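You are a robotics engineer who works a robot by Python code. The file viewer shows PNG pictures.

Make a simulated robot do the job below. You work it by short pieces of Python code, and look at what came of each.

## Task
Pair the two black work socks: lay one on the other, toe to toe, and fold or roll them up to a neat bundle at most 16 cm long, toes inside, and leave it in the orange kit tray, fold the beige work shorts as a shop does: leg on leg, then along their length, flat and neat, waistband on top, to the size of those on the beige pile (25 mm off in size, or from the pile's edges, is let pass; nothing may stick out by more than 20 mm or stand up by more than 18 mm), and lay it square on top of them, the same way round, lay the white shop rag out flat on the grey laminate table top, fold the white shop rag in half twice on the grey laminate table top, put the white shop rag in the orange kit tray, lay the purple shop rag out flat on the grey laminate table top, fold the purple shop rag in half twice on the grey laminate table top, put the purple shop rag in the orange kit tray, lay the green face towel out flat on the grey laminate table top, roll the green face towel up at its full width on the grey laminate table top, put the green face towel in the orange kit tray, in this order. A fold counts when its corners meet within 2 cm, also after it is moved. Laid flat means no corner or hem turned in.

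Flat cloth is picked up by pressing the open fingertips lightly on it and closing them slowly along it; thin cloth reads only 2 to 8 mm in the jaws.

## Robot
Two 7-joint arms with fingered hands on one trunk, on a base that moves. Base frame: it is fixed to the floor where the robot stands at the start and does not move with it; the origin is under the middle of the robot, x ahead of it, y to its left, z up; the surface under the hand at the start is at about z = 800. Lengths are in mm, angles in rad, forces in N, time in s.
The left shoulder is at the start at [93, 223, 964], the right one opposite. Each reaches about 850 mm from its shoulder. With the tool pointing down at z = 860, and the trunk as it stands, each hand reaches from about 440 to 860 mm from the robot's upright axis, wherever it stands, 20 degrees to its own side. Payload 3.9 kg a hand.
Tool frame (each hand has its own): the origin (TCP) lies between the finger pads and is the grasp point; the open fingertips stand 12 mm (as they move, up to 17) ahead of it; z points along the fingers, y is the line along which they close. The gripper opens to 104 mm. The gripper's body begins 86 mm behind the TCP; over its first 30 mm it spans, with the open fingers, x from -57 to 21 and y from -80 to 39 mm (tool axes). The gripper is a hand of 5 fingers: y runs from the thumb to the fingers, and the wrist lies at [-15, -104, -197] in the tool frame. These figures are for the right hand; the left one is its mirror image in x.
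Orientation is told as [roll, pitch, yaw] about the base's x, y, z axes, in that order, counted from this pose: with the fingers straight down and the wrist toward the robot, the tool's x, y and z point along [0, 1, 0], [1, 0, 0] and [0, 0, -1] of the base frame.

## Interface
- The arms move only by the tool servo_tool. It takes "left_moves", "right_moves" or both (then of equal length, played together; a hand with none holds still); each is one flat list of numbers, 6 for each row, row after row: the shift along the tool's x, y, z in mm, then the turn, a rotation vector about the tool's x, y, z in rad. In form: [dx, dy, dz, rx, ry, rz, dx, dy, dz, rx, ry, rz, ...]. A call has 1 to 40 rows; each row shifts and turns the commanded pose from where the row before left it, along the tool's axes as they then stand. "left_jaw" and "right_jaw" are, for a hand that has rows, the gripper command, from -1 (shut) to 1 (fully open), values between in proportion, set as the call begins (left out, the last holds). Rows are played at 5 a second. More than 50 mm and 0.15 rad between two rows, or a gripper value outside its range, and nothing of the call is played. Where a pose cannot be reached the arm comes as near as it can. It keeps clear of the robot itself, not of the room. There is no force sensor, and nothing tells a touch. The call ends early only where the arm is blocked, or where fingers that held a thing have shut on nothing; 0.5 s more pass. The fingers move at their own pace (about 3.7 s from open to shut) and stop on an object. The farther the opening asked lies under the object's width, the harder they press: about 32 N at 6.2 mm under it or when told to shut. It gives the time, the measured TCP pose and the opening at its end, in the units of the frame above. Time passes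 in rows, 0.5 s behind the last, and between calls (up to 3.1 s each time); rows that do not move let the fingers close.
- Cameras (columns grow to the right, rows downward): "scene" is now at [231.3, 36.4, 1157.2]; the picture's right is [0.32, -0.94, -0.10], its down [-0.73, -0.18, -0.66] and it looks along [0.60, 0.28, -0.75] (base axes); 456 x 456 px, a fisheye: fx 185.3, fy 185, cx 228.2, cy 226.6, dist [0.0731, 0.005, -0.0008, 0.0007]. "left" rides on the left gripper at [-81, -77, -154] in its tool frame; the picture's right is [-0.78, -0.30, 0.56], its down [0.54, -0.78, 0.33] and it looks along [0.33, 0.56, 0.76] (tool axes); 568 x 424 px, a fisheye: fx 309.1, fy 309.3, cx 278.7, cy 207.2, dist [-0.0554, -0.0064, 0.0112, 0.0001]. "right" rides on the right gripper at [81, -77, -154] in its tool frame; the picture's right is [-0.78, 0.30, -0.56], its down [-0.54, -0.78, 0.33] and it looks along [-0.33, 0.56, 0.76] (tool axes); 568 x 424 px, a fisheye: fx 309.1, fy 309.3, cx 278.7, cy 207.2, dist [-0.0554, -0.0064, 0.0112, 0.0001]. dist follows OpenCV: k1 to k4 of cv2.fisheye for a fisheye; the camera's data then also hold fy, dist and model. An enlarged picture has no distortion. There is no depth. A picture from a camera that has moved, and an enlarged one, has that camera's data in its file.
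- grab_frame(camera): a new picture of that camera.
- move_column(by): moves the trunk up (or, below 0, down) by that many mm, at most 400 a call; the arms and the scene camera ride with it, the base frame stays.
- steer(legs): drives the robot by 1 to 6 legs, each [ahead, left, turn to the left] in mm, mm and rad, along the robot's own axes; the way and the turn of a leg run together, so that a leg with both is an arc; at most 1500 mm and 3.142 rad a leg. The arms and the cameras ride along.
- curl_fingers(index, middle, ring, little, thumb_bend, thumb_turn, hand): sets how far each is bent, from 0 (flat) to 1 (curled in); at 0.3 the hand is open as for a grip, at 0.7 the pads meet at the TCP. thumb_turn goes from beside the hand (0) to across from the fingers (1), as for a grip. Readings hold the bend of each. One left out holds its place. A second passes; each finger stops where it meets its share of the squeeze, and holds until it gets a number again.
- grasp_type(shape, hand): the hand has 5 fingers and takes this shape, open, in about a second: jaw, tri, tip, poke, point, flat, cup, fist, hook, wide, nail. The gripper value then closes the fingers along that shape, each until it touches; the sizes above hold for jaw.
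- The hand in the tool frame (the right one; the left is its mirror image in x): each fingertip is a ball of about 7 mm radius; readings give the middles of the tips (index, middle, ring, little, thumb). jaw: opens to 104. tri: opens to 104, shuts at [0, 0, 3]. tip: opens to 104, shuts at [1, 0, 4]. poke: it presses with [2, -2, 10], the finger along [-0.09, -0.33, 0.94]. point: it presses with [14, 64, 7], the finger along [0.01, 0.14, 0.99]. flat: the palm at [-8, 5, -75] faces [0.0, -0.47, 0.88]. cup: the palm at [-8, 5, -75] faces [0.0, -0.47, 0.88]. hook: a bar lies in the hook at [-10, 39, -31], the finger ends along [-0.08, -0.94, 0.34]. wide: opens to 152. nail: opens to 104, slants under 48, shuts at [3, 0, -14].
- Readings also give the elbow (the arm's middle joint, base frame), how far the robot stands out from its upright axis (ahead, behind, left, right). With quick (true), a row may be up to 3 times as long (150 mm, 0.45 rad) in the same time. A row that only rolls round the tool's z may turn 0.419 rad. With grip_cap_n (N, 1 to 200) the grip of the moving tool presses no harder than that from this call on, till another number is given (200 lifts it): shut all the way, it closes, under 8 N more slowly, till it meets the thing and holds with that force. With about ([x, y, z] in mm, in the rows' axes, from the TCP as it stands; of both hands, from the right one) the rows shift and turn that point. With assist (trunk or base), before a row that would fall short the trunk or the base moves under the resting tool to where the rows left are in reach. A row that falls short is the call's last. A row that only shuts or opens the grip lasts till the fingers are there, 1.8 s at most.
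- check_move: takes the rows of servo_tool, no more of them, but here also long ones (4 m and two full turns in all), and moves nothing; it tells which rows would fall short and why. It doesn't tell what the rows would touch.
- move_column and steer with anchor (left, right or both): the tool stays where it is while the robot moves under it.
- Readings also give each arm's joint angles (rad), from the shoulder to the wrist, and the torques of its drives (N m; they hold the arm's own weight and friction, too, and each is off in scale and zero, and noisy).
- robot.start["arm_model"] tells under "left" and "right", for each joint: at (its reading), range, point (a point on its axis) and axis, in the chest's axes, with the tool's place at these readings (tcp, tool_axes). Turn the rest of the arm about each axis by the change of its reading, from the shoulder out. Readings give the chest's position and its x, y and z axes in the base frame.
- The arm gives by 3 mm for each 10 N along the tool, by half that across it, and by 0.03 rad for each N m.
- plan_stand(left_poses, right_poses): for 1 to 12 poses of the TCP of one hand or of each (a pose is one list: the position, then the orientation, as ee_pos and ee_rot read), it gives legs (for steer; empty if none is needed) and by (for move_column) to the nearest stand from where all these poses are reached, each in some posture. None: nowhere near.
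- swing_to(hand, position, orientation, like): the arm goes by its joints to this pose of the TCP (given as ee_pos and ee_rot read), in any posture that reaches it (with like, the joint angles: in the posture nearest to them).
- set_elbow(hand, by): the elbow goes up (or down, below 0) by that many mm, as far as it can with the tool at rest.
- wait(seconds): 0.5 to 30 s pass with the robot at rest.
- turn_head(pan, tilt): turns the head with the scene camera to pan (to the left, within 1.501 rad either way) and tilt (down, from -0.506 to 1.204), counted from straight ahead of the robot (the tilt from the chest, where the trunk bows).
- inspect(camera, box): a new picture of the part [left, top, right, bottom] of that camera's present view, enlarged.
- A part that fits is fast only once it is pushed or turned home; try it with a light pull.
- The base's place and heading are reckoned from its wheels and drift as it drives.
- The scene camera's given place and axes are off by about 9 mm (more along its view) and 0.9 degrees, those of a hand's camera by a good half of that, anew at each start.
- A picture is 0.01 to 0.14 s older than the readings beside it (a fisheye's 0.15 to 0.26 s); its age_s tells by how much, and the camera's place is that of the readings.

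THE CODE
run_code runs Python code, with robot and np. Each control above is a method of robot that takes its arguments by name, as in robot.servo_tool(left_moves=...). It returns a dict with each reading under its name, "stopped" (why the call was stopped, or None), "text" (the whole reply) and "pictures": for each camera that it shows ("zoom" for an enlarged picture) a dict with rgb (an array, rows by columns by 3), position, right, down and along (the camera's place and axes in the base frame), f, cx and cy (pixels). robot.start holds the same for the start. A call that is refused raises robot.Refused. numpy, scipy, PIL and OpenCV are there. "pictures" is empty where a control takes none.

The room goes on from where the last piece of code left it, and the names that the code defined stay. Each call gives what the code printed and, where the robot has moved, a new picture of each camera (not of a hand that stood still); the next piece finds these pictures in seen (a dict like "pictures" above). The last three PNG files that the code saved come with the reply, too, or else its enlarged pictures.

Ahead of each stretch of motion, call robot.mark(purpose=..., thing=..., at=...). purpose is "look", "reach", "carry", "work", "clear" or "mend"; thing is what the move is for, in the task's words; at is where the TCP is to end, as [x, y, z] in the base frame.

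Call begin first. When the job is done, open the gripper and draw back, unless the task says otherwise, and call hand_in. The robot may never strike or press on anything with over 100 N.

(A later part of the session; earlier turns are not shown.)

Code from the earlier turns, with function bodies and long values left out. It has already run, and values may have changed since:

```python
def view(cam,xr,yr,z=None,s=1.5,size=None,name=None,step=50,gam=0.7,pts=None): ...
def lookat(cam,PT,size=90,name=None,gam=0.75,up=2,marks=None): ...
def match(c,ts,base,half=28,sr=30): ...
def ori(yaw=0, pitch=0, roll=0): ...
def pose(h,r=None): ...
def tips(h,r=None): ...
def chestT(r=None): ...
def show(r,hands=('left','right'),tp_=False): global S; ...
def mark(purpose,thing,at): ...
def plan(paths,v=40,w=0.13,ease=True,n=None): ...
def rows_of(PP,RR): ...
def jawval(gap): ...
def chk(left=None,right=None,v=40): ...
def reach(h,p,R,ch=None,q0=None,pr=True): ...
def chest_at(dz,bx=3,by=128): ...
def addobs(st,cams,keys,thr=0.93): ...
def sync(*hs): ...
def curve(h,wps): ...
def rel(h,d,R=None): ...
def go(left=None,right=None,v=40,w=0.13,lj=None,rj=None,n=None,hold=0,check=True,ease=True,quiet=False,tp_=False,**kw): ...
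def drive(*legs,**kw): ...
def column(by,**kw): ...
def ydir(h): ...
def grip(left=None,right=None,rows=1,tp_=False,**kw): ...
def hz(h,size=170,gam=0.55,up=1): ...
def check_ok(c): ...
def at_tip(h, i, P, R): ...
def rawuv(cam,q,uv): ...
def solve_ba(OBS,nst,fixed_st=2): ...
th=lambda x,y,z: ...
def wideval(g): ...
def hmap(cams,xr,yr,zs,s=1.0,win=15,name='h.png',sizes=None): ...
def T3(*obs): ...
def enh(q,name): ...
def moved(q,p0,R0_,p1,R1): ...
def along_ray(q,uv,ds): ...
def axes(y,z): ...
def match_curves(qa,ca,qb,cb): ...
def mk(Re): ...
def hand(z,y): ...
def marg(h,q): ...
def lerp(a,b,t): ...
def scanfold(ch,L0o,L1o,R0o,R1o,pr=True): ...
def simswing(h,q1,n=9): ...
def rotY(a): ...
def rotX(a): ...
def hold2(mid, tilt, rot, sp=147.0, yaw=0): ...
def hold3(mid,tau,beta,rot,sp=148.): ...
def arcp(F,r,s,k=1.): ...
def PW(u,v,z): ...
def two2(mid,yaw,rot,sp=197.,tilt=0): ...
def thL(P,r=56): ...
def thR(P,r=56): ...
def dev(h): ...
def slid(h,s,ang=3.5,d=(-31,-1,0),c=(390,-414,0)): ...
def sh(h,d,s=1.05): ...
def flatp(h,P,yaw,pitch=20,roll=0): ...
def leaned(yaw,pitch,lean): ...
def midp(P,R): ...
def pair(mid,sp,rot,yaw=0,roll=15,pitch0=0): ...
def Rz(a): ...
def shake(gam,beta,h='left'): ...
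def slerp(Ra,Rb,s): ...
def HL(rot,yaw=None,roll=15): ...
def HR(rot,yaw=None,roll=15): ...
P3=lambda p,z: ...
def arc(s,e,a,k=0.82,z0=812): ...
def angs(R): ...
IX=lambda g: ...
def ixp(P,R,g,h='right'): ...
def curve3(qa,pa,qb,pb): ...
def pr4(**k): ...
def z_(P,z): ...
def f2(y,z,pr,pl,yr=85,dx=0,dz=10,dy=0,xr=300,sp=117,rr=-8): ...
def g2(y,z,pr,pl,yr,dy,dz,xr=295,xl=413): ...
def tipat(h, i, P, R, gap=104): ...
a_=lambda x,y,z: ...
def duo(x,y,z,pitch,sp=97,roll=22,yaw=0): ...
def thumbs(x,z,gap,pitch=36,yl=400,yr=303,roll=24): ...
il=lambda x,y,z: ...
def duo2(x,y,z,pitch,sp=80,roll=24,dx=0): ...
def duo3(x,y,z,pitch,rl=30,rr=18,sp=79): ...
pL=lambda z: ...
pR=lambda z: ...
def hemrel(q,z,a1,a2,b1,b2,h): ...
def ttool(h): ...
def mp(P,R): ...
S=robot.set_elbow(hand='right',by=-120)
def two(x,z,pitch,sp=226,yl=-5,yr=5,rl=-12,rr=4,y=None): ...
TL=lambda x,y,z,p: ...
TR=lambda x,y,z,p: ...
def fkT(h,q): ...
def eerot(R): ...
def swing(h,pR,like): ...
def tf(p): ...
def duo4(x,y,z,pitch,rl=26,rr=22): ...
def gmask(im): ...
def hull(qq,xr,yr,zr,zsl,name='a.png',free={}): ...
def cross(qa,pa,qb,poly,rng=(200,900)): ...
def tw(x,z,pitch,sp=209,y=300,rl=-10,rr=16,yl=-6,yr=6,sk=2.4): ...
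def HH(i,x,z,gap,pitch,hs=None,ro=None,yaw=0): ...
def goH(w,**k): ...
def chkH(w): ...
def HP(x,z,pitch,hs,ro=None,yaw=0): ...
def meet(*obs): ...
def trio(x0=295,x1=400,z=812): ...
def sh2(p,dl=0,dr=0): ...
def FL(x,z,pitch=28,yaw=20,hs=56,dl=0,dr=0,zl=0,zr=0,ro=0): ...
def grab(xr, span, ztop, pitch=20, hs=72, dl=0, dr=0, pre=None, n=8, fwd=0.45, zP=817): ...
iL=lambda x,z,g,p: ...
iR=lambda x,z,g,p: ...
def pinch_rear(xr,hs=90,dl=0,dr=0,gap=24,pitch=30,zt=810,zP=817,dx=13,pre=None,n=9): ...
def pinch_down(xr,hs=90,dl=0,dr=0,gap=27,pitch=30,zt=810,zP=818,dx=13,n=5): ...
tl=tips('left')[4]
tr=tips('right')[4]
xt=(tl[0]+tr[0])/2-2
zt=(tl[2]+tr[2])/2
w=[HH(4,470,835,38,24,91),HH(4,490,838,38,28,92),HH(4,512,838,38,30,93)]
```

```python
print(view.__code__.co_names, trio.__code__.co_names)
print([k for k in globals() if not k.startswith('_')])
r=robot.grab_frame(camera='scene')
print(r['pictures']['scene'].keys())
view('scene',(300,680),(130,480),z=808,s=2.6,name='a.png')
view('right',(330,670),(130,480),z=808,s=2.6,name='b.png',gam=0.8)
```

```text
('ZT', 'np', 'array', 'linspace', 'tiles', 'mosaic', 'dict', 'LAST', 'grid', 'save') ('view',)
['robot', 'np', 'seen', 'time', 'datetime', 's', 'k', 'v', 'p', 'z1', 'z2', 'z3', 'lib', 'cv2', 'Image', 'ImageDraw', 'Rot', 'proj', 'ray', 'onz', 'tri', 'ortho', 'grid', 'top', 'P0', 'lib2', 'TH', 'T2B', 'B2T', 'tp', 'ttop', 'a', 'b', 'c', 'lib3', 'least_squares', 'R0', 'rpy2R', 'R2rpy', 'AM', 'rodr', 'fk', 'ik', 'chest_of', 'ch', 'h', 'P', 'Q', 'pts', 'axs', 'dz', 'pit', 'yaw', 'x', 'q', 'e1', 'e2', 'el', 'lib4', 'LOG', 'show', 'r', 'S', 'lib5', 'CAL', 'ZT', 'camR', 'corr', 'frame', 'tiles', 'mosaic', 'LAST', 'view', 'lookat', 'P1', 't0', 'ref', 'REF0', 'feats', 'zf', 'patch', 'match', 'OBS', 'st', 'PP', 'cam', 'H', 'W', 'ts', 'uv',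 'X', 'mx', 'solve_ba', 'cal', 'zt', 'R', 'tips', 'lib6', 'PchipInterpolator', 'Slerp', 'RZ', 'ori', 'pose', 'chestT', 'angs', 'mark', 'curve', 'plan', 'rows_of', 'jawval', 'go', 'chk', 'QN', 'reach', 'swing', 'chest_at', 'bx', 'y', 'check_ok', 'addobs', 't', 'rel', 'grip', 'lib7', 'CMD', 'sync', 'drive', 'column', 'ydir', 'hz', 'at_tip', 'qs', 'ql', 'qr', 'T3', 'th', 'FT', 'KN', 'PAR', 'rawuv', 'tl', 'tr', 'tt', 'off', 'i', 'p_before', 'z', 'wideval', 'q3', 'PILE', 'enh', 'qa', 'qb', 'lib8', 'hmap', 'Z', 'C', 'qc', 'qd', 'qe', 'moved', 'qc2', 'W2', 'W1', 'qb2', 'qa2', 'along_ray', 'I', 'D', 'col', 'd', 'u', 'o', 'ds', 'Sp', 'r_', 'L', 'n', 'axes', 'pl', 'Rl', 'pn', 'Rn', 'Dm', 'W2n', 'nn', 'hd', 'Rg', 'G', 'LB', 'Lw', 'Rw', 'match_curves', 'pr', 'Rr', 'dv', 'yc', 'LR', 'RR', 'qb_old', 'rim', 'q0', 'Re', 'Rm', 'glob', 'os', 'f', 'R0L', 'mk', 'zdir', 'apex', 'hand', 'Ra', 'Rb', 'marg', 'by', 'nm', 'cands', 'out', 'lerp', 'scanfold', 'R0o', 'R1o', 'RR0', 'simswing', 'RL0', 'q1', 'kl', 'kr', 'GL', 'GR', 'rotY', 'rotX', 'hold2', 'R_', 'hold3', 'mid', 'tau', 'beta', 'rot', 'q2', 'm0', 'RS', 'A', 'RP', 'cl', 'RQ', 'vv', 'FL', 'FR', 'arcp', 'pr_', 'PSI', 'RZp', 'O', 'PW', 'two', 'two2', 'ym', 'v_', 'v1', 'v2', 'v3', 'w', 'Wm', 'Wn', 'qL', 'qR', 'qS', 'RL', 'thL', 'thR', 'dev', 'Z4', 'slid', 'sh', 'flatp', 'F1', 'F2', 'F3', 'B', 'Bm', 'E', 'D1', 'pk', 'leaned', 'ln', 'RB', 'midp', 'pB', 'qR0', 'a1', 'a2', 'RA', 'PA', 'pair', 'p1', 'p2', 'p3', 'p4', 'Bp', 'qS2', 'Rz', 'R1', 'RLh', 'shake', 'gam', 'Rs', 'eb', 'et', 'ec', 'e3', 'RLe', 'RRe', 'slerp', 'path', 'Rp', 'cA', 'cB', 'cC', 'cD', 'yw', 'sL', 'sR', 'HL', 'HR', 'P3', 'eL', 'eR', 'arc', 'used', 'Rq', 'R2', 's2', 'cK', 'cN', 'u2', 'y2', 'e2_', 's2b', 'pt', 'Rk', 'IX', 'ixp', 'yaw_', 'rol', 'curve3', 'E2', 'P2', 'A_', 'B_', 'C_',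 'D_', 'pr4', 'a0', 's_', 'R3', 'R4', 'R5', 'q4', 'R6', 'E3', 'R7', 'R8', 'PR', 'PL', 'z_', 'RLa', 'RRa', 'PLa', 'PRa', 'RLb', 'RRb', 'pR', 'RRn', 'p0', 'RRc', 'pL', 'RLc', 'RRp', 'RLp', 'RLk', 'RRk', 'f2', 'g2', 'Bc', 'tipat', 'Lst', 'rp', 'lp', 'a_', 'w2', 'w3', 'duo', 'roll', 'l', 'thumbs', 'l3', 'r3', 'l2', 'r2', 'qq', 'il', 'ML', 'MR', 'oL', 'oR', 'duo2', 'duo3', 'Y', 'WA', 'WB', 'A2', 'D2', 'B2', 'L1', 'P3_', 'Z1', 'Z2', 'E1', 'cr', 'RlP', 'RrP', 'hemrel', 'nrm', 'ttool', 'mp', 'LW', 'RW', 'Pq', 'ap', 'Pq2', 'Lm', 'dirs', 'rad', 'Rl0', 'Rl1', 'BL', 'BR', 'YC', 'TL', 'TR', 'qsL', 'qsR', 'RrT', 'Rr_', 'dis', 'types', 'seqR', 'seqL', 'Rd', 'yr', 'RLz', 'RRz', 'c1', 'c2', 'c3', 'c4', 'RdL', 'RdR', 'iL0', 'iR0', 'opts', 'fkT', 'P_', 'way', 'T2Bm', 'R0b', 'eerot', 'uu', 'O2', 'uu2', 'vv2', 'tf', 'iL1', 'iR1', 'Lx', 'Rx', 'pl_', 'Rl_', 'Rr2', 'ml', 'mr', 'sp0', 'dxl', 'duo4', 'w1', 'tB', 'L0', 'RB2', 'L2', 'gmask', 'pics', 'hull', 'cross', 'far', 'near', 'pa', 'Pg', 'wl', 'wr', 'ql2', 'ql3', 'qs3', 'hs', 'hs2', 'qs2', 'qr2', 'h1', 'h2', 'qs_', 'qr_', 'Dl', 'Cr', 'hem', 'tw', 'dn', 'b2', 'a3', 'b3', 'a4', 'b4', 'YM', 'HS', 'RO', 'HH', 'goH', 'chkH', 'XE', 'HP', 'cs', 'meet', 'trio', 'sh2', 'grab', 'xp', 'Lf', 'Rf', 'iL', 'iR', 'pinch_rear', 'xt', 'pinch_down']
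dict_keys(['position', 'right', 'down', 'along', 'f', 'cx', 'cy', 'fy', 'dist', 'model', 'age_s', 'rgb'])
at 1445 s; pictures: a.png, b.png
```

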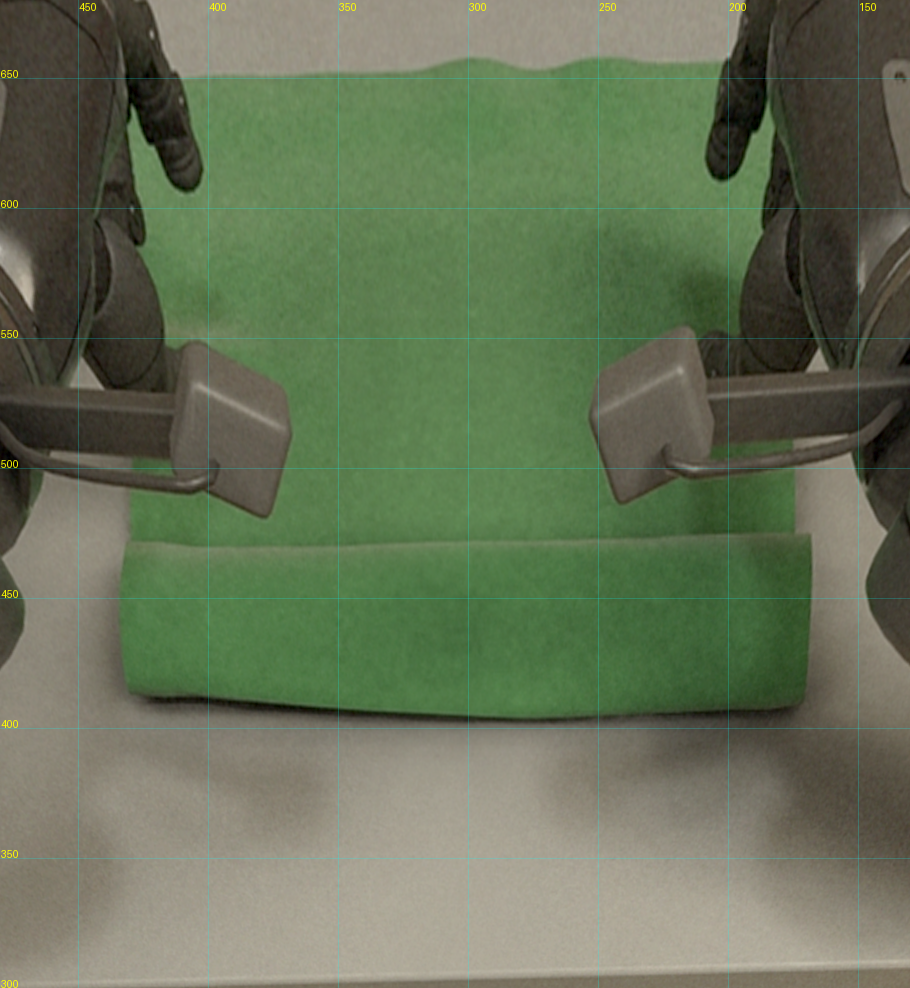

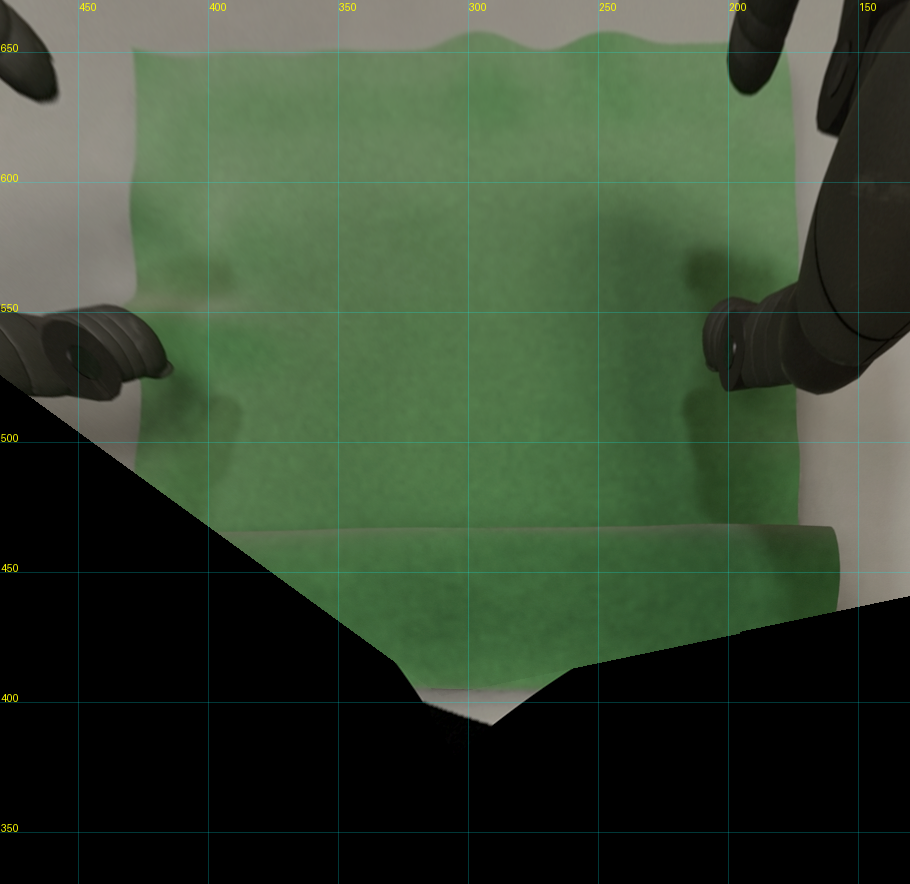

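```python
mark('mend','green face towel',[420,302,817])
pinch_rear(408,dl=3,dr=-1,dx=12,pre=[HH(4,455,842,30,24,91)],n=12)
trio(370,520,812)
```

```text
open [[432.6, 392.5, 828.2], [398.9, 391.9, 809.6]] [[433.1, 212.6, 828.9], [397.6, 211.6, 810.1]]
shut [[427.3, 389.5, 819.7], [411.8, 392.0, 812.3]] [[422.3, 214.4, 818.9], [414.5, 210.3, 815.5]]
at 1450 s; pictures: scene, right, left, a.png, b.png, c.png
```

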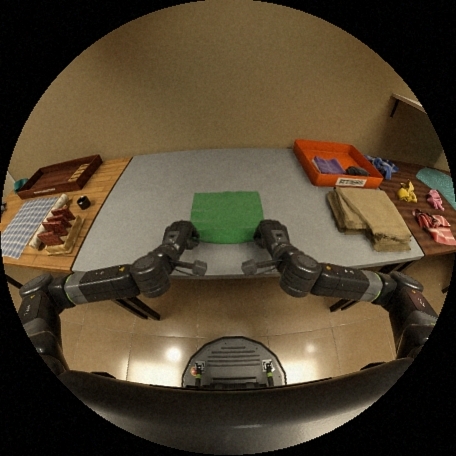

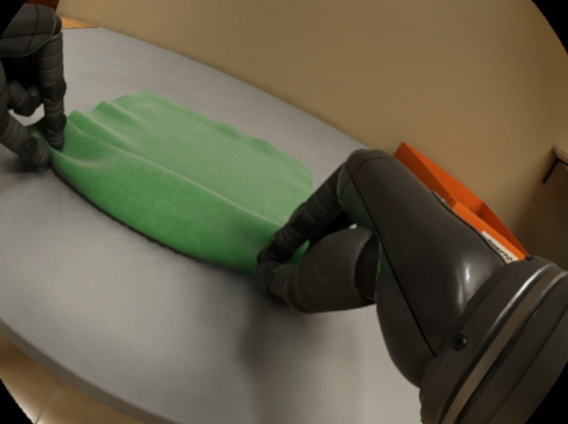

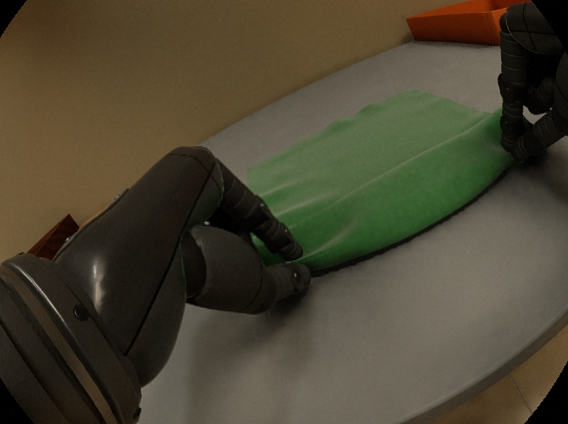

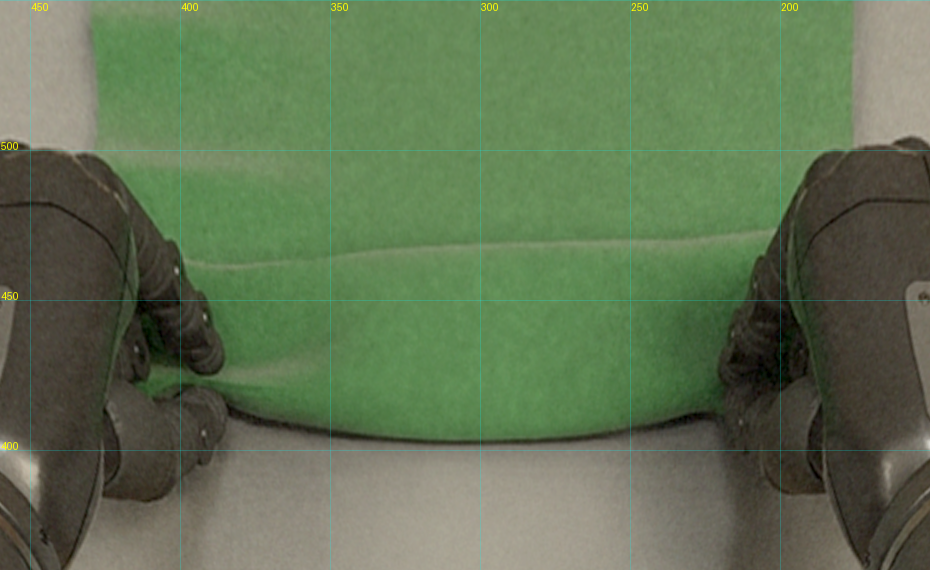

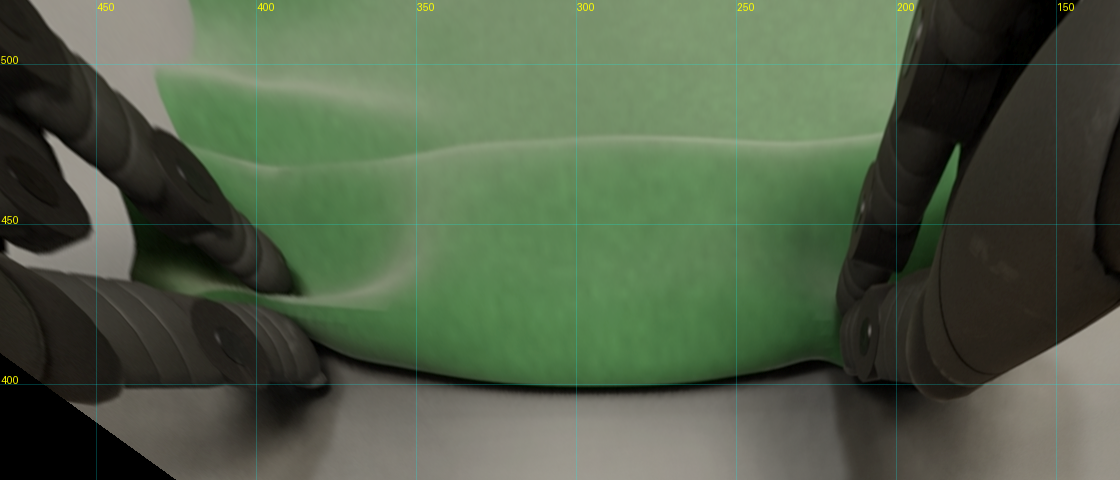

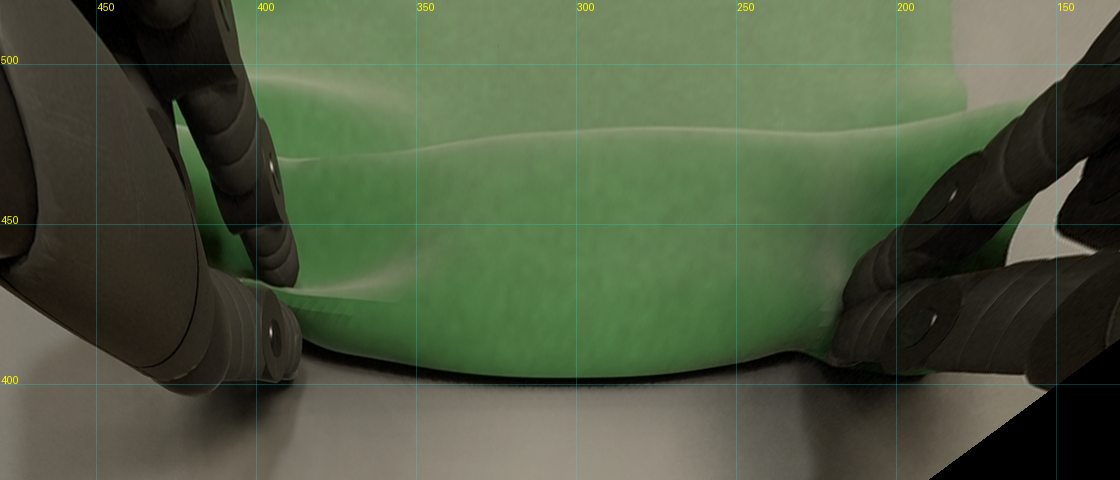

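```python
print(S['left_finger_gap'],S['right_finger_gap'])
q=lookat('left',(420,208,816),size=110,name='a.png')
q=lookat('right',(420,208,816),size=110,name='b.png')
view('scene',(380,680),(130,480),z=806,s=2.6,name='c.png')
```

```text
0.0 0.0
at 1450 s; pictures: a.png, b.png, c.png
```

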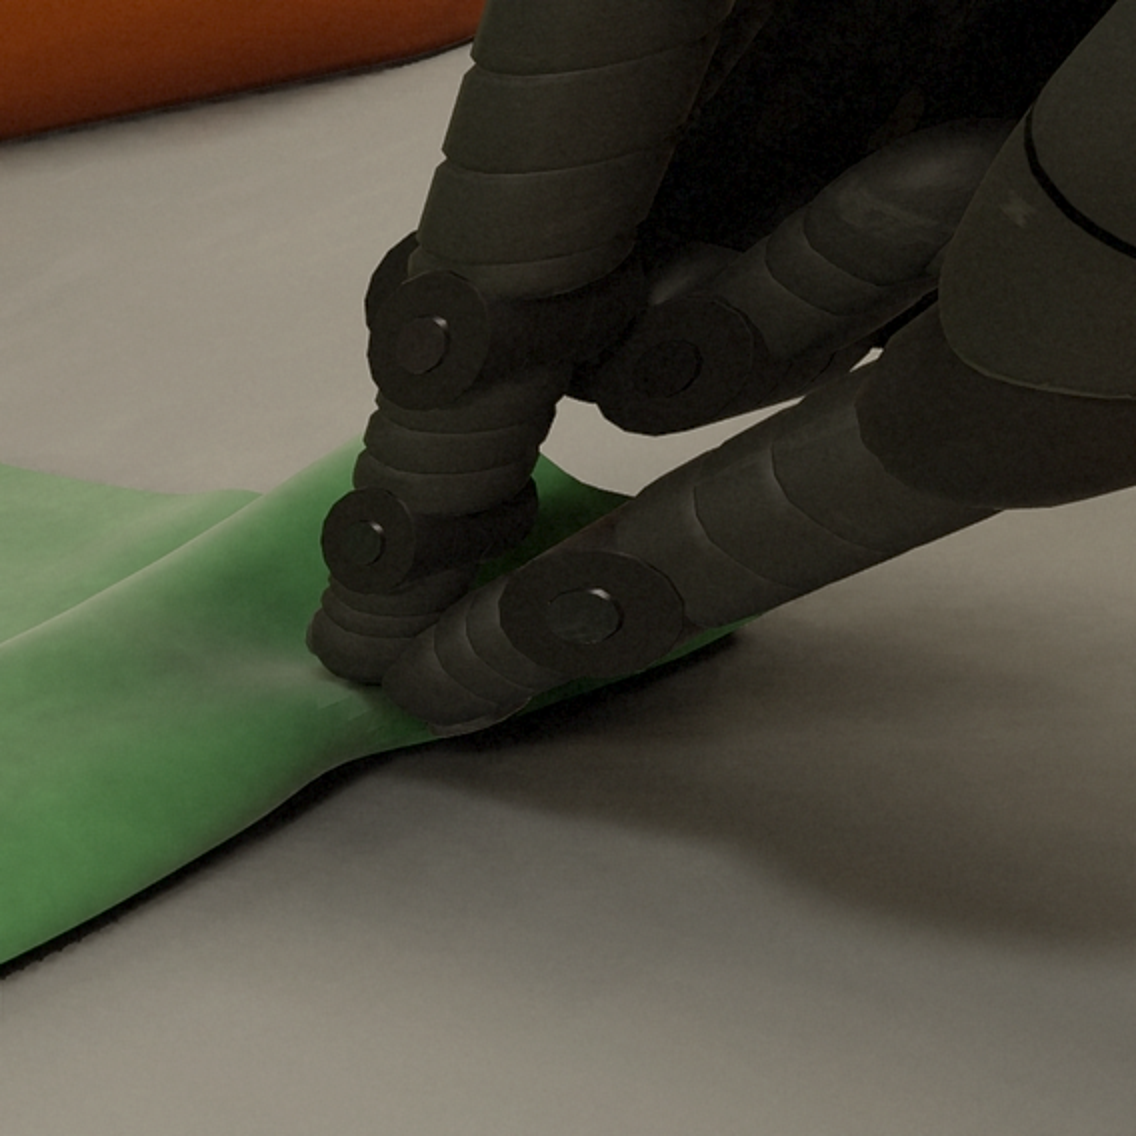

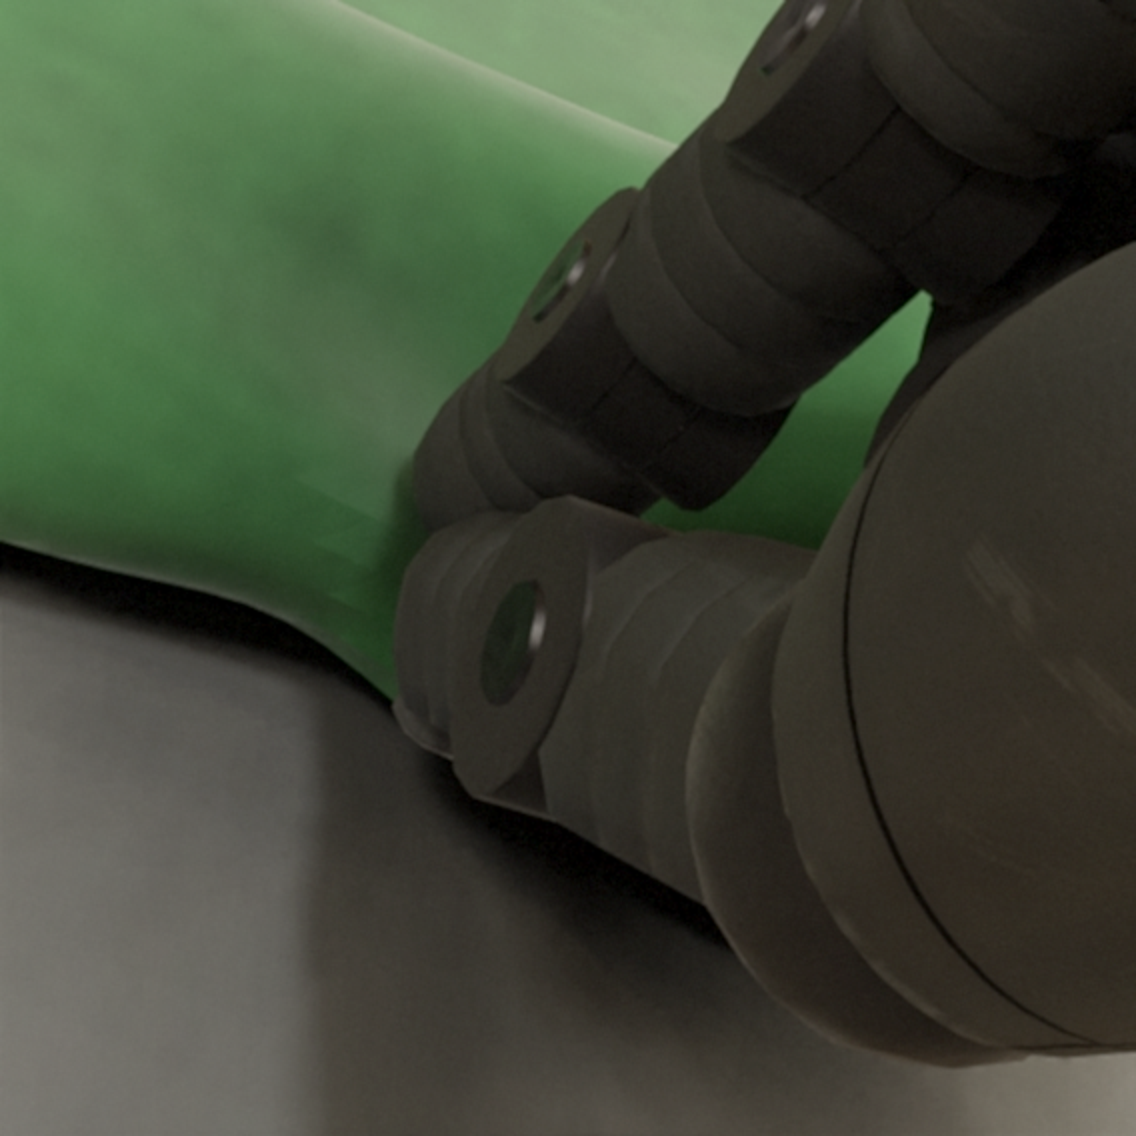

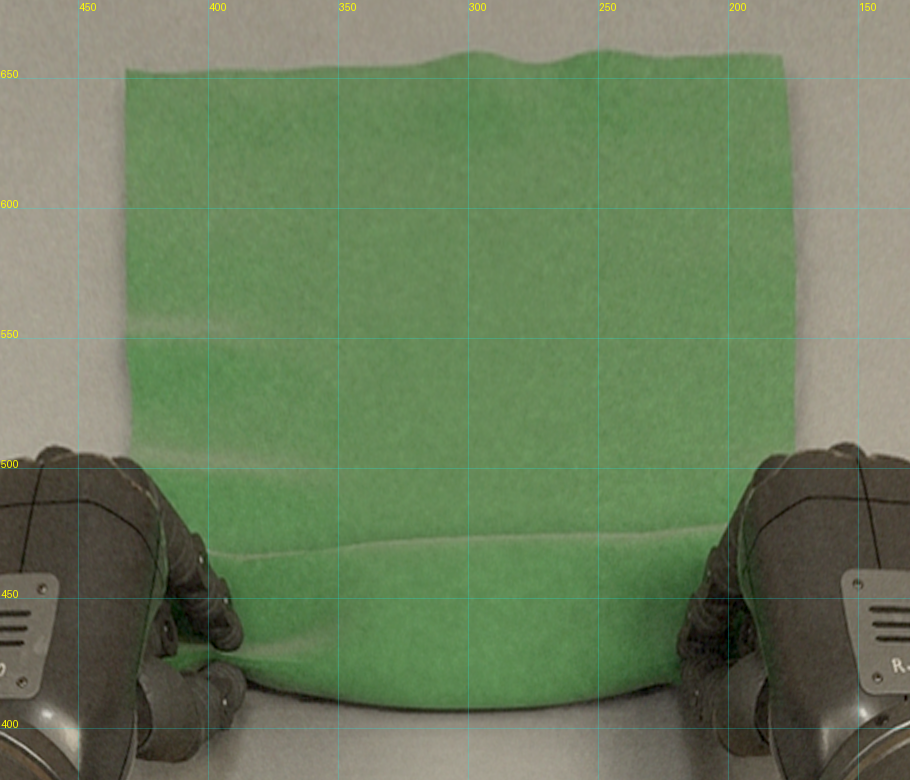

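```python
mark('mend','green face towel',[421,212,815])
w=[HH(4,407,828,8,26,90)[1],HH(4,395,824,24,24,90)[1],HH(4,397,809.5,27,22,90)[1]]
go(right=w,n=9,rj=jawval(27),hold=1,quiet=True,grip_cap_n=200)
print('open',tips('right')[[0,4]].round(1).tolist())
go(right=[HP(419,814.5,24,90)[1]],n=3,rj=-1,hold=5,quiet=True,grip_cap_n=6)
print('shut',tips('left')[[0,4]].round(1).tolist(),tips('right')[[0,4]].round(1).tolist())
trio(370,520,812)
```

```text
open [[436.6, 212.4, 824.6], [397.2, 212.1, 810.0]]
shut [[427.2, 389.4, 819.8], [411.7, 392.0, 812.4]] [[425.7, 214.1, 815.8], [410.8, 212.6, 809.6]]
at 1454 s; pictures: scene, right, a.png, b.png, c.png
```

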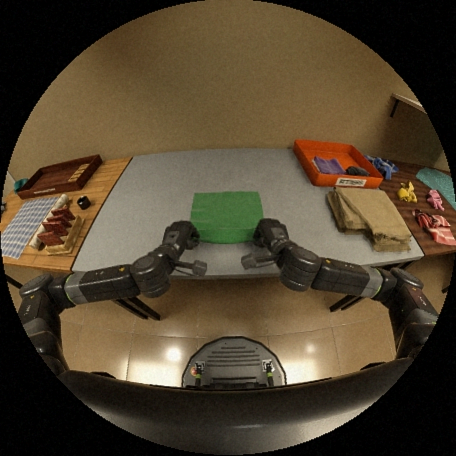

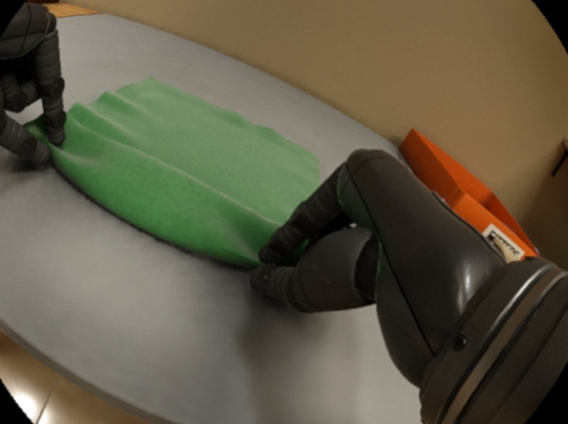

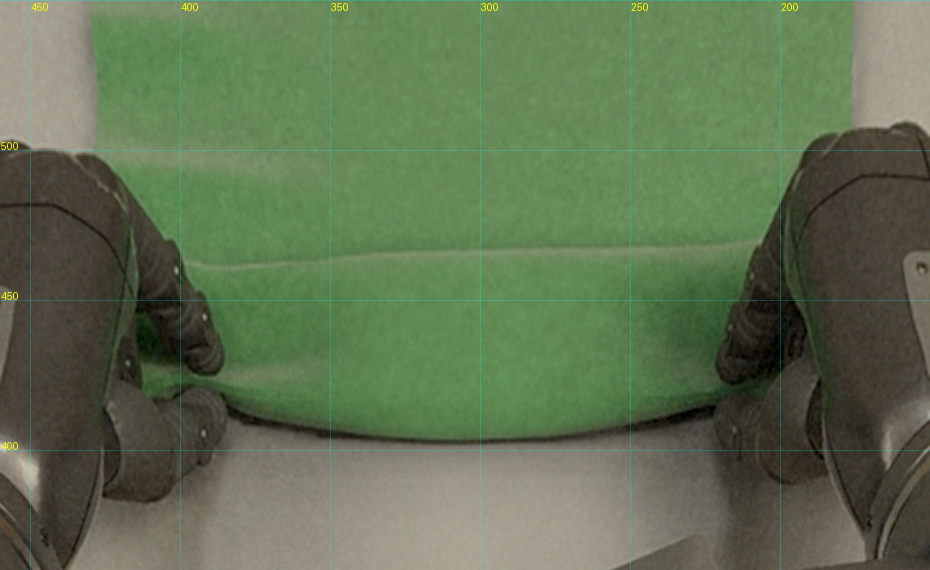

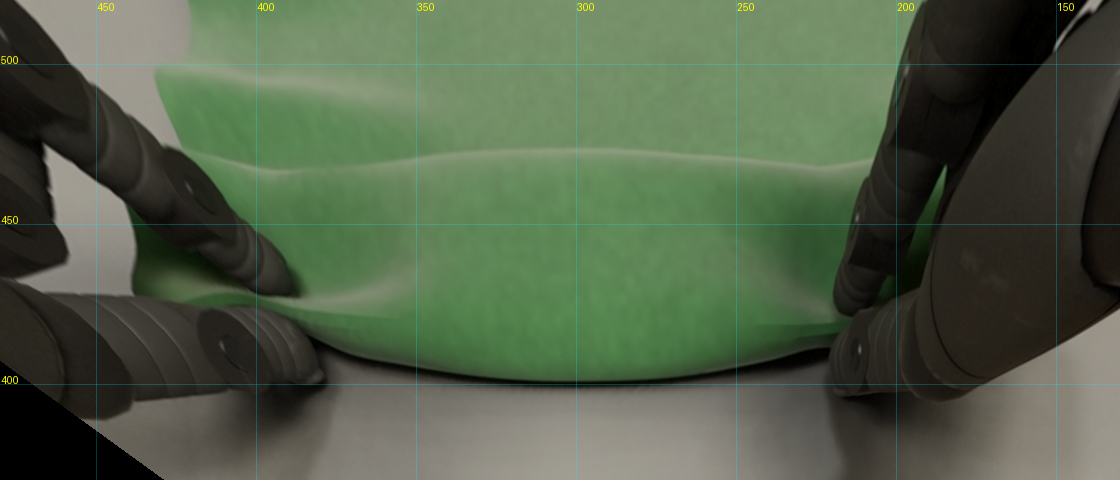

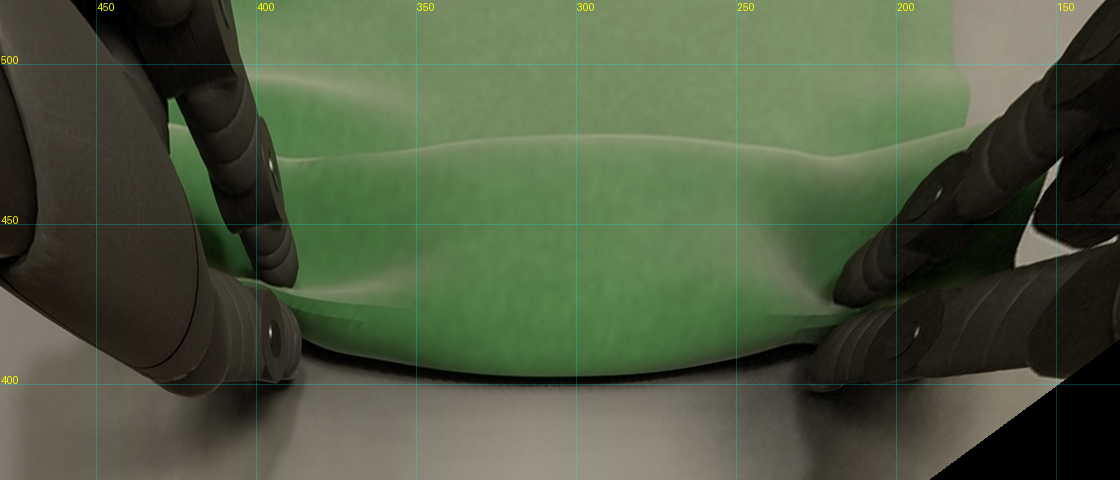

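```python
mark('work','green face towel',[461,302,842])
w=[sh2(HP(423,830,16,92),2,-1),sh2(HP(440,839,-2,94),1,-1),sh2(HP(461,842,-20,95),1,-1)]
goH(w,n=9,hold=2,quiet=True)
print(tips('left')[[0,4]].round(1).tolist(),tips('right')[[0,4]].round(1).tolist())
trio(400,540,812)
```

```text
[[465.0, 393.6, 838.5], [448.8, 395.9, 845.5]] [[464.5, 211.1, 841.9], [450.3, 207.9, 845.9]]
at 1457 s; pictures: scene, right, left, a.png, b.png, c.png
```

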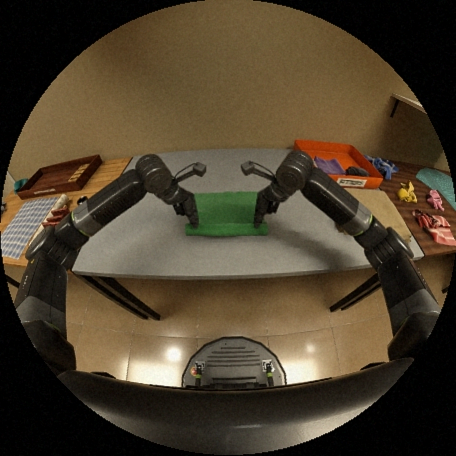

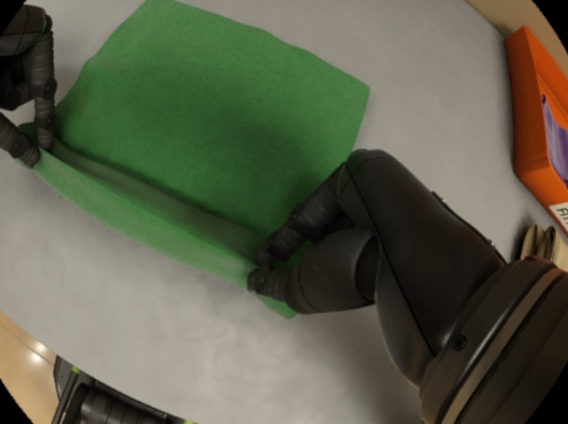

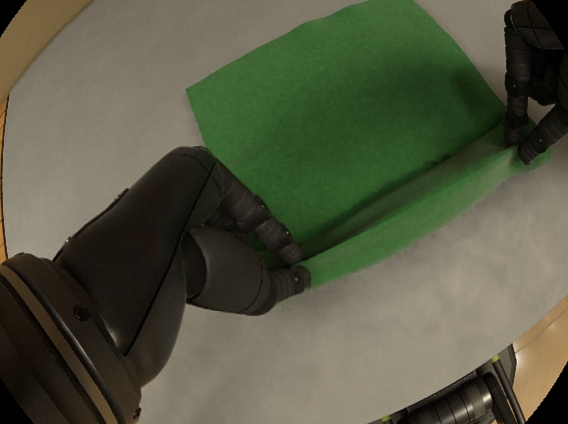

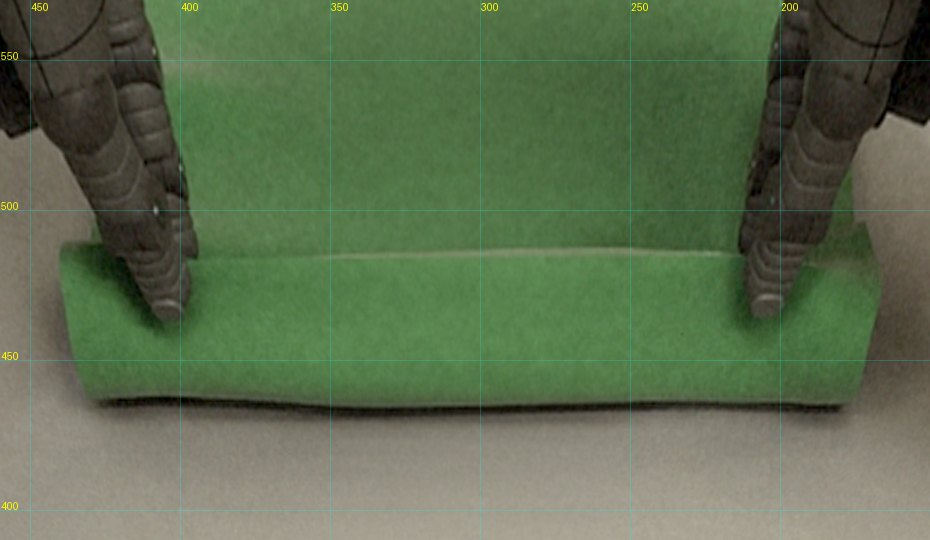

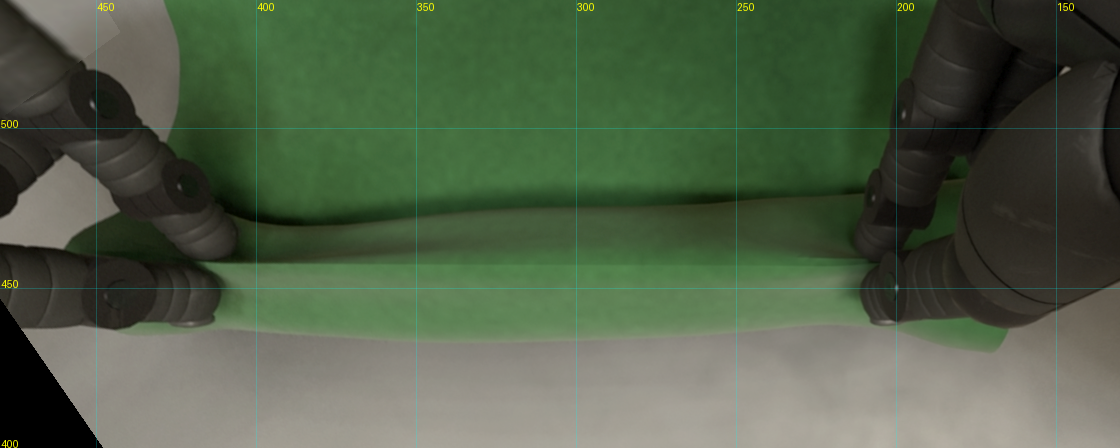

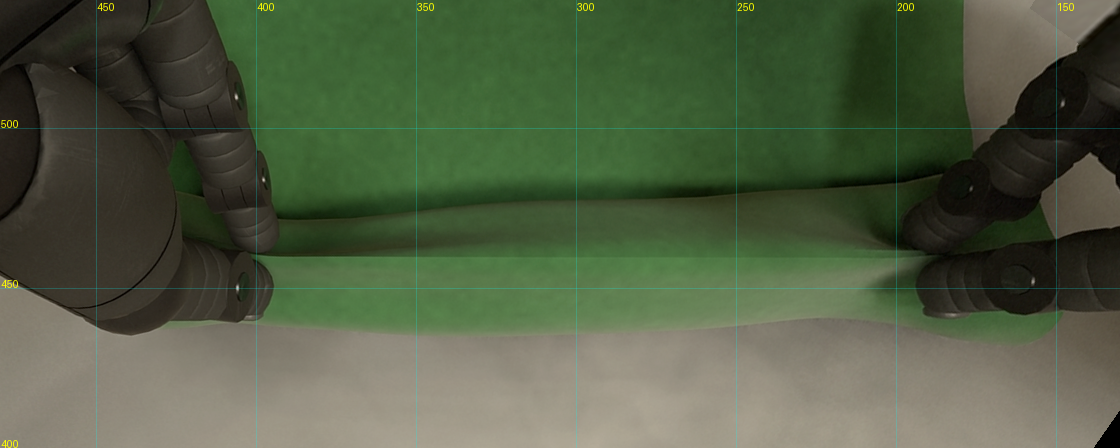

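```python
w=[HP(476,839,-30,95),HP(490,832,-38,95),HP(501,824,-42,94),HP(510,819,-32,93),HP(514,818,-16,93)]
print(chkH(w)[:40])
goH(w,n=12,hold=2,quiet=True)
print(tips('left')[[0,4]].round(1).tolist(),tips('right')[[0,4]].round(1).tolist())
trio(430,670,808)
```

```text
every row is in reach
left fingertips at
[[517.1, 392.3, 815.4], [500.5, 394.5, 821.3]] [[519.5, 210.1, 816.1], [504.3, 210.0, 819.8]]
at 1460 s; pictures: scene, right, left, a.png, b.png, c.png
```

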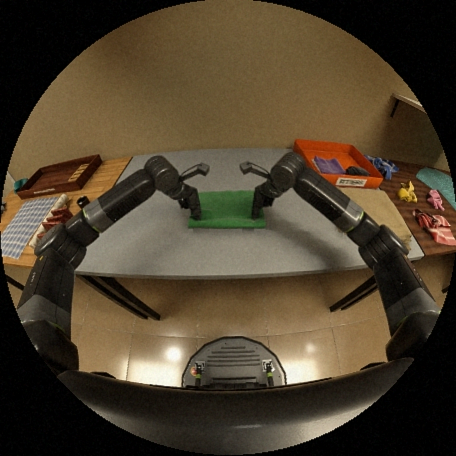

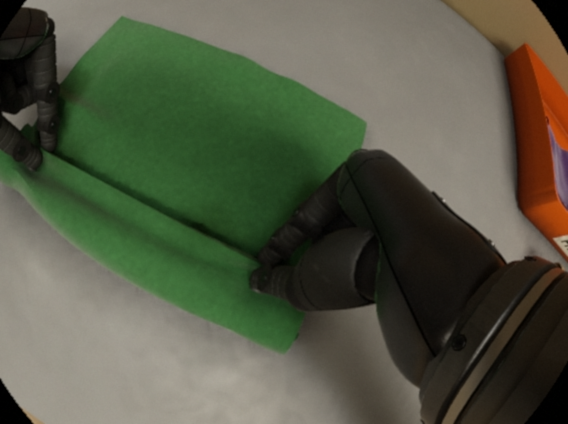

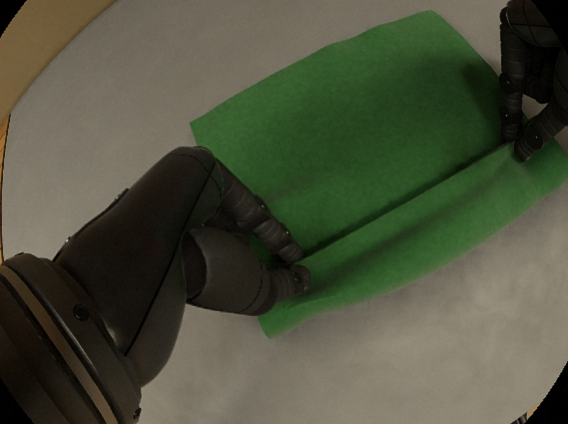

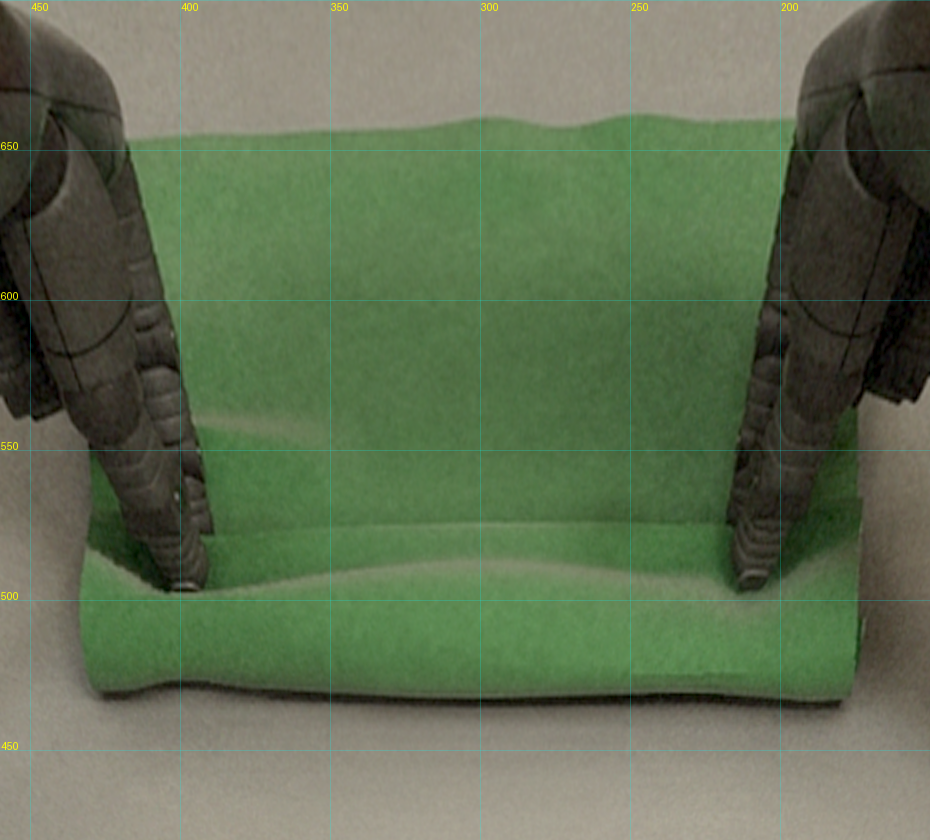

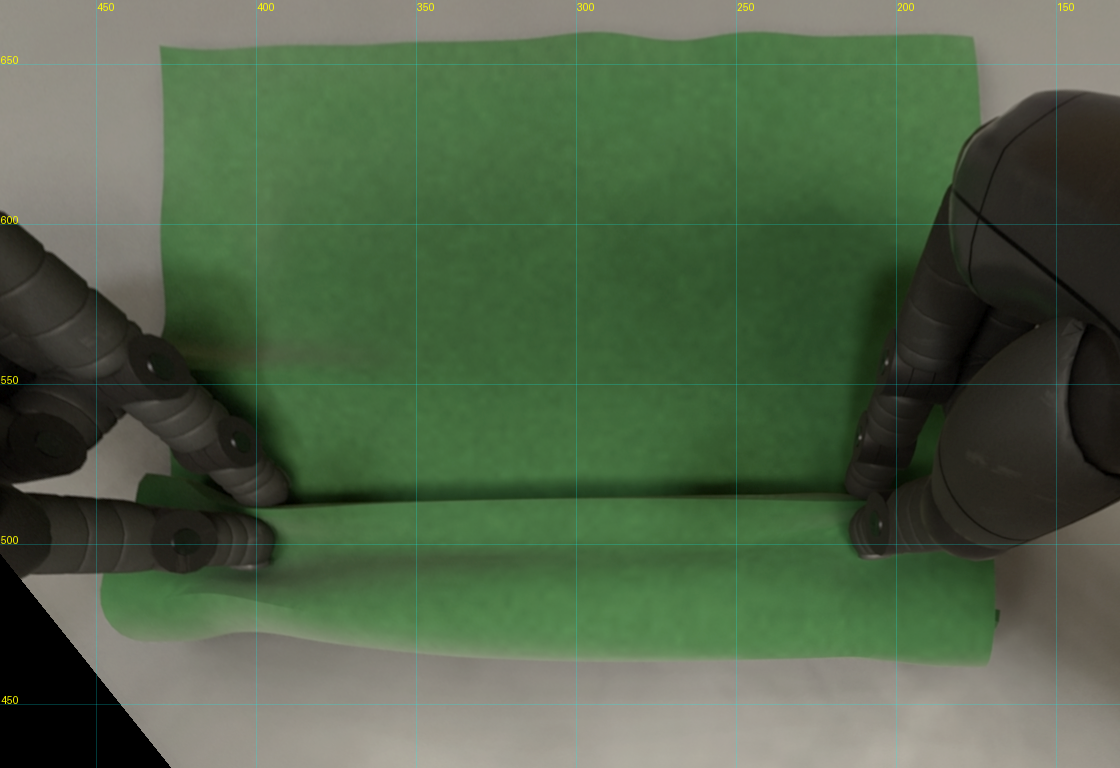

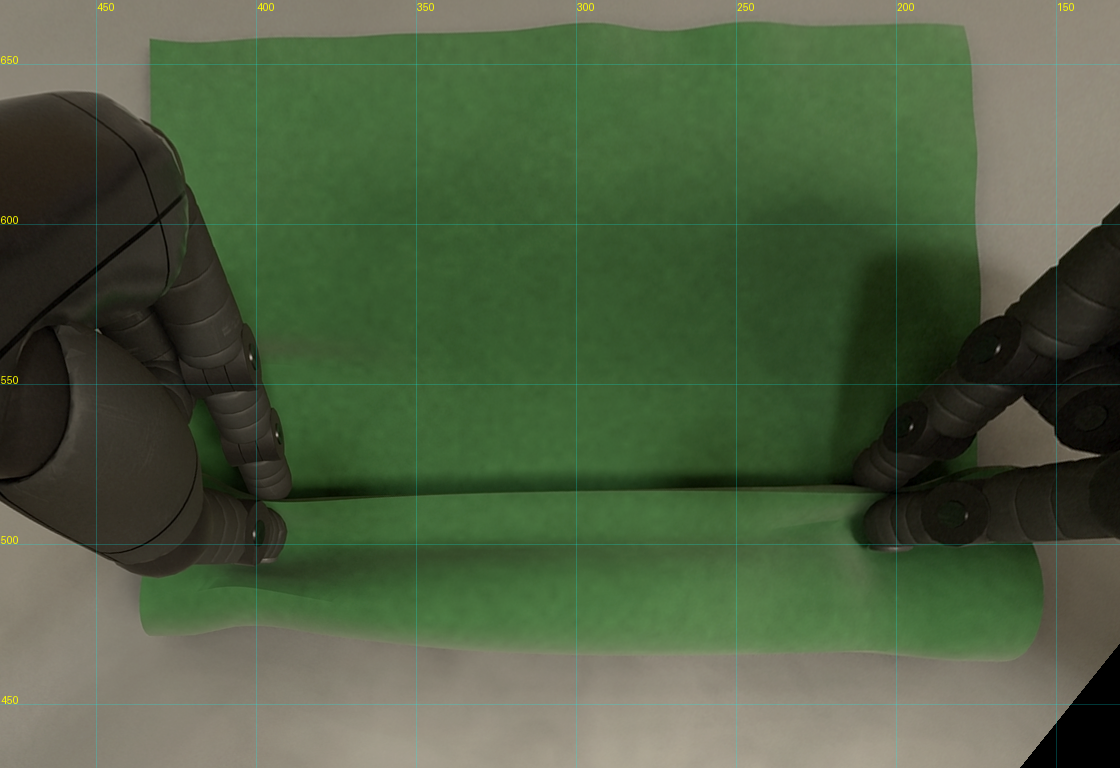

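```python
w=[HH(4,503,822,12,-6,93),HH(4,505,823,36,-2,93)]
print(chkH(w)[:40])
goH(w,n=6,lj=jawval(36),rj=jawval(36),hold=3,quiet=True,grip_cap_n=200)
print(tips('left')[[0,4]].round(1).tolist(),tips('right')[[0,4]].round(1).tolist())
trio(430,670,808)
```

```text
every row is in reach
left fingertips at
[[552.9, 394.3, 820.0], [503.0, 394.9, 824.0]] [[556.8, 209.8, 820.8], [504.4, 209.5, 823.3]]
at 1462 s; pictures: scene, right, left, a.png, b.png, c.png
```

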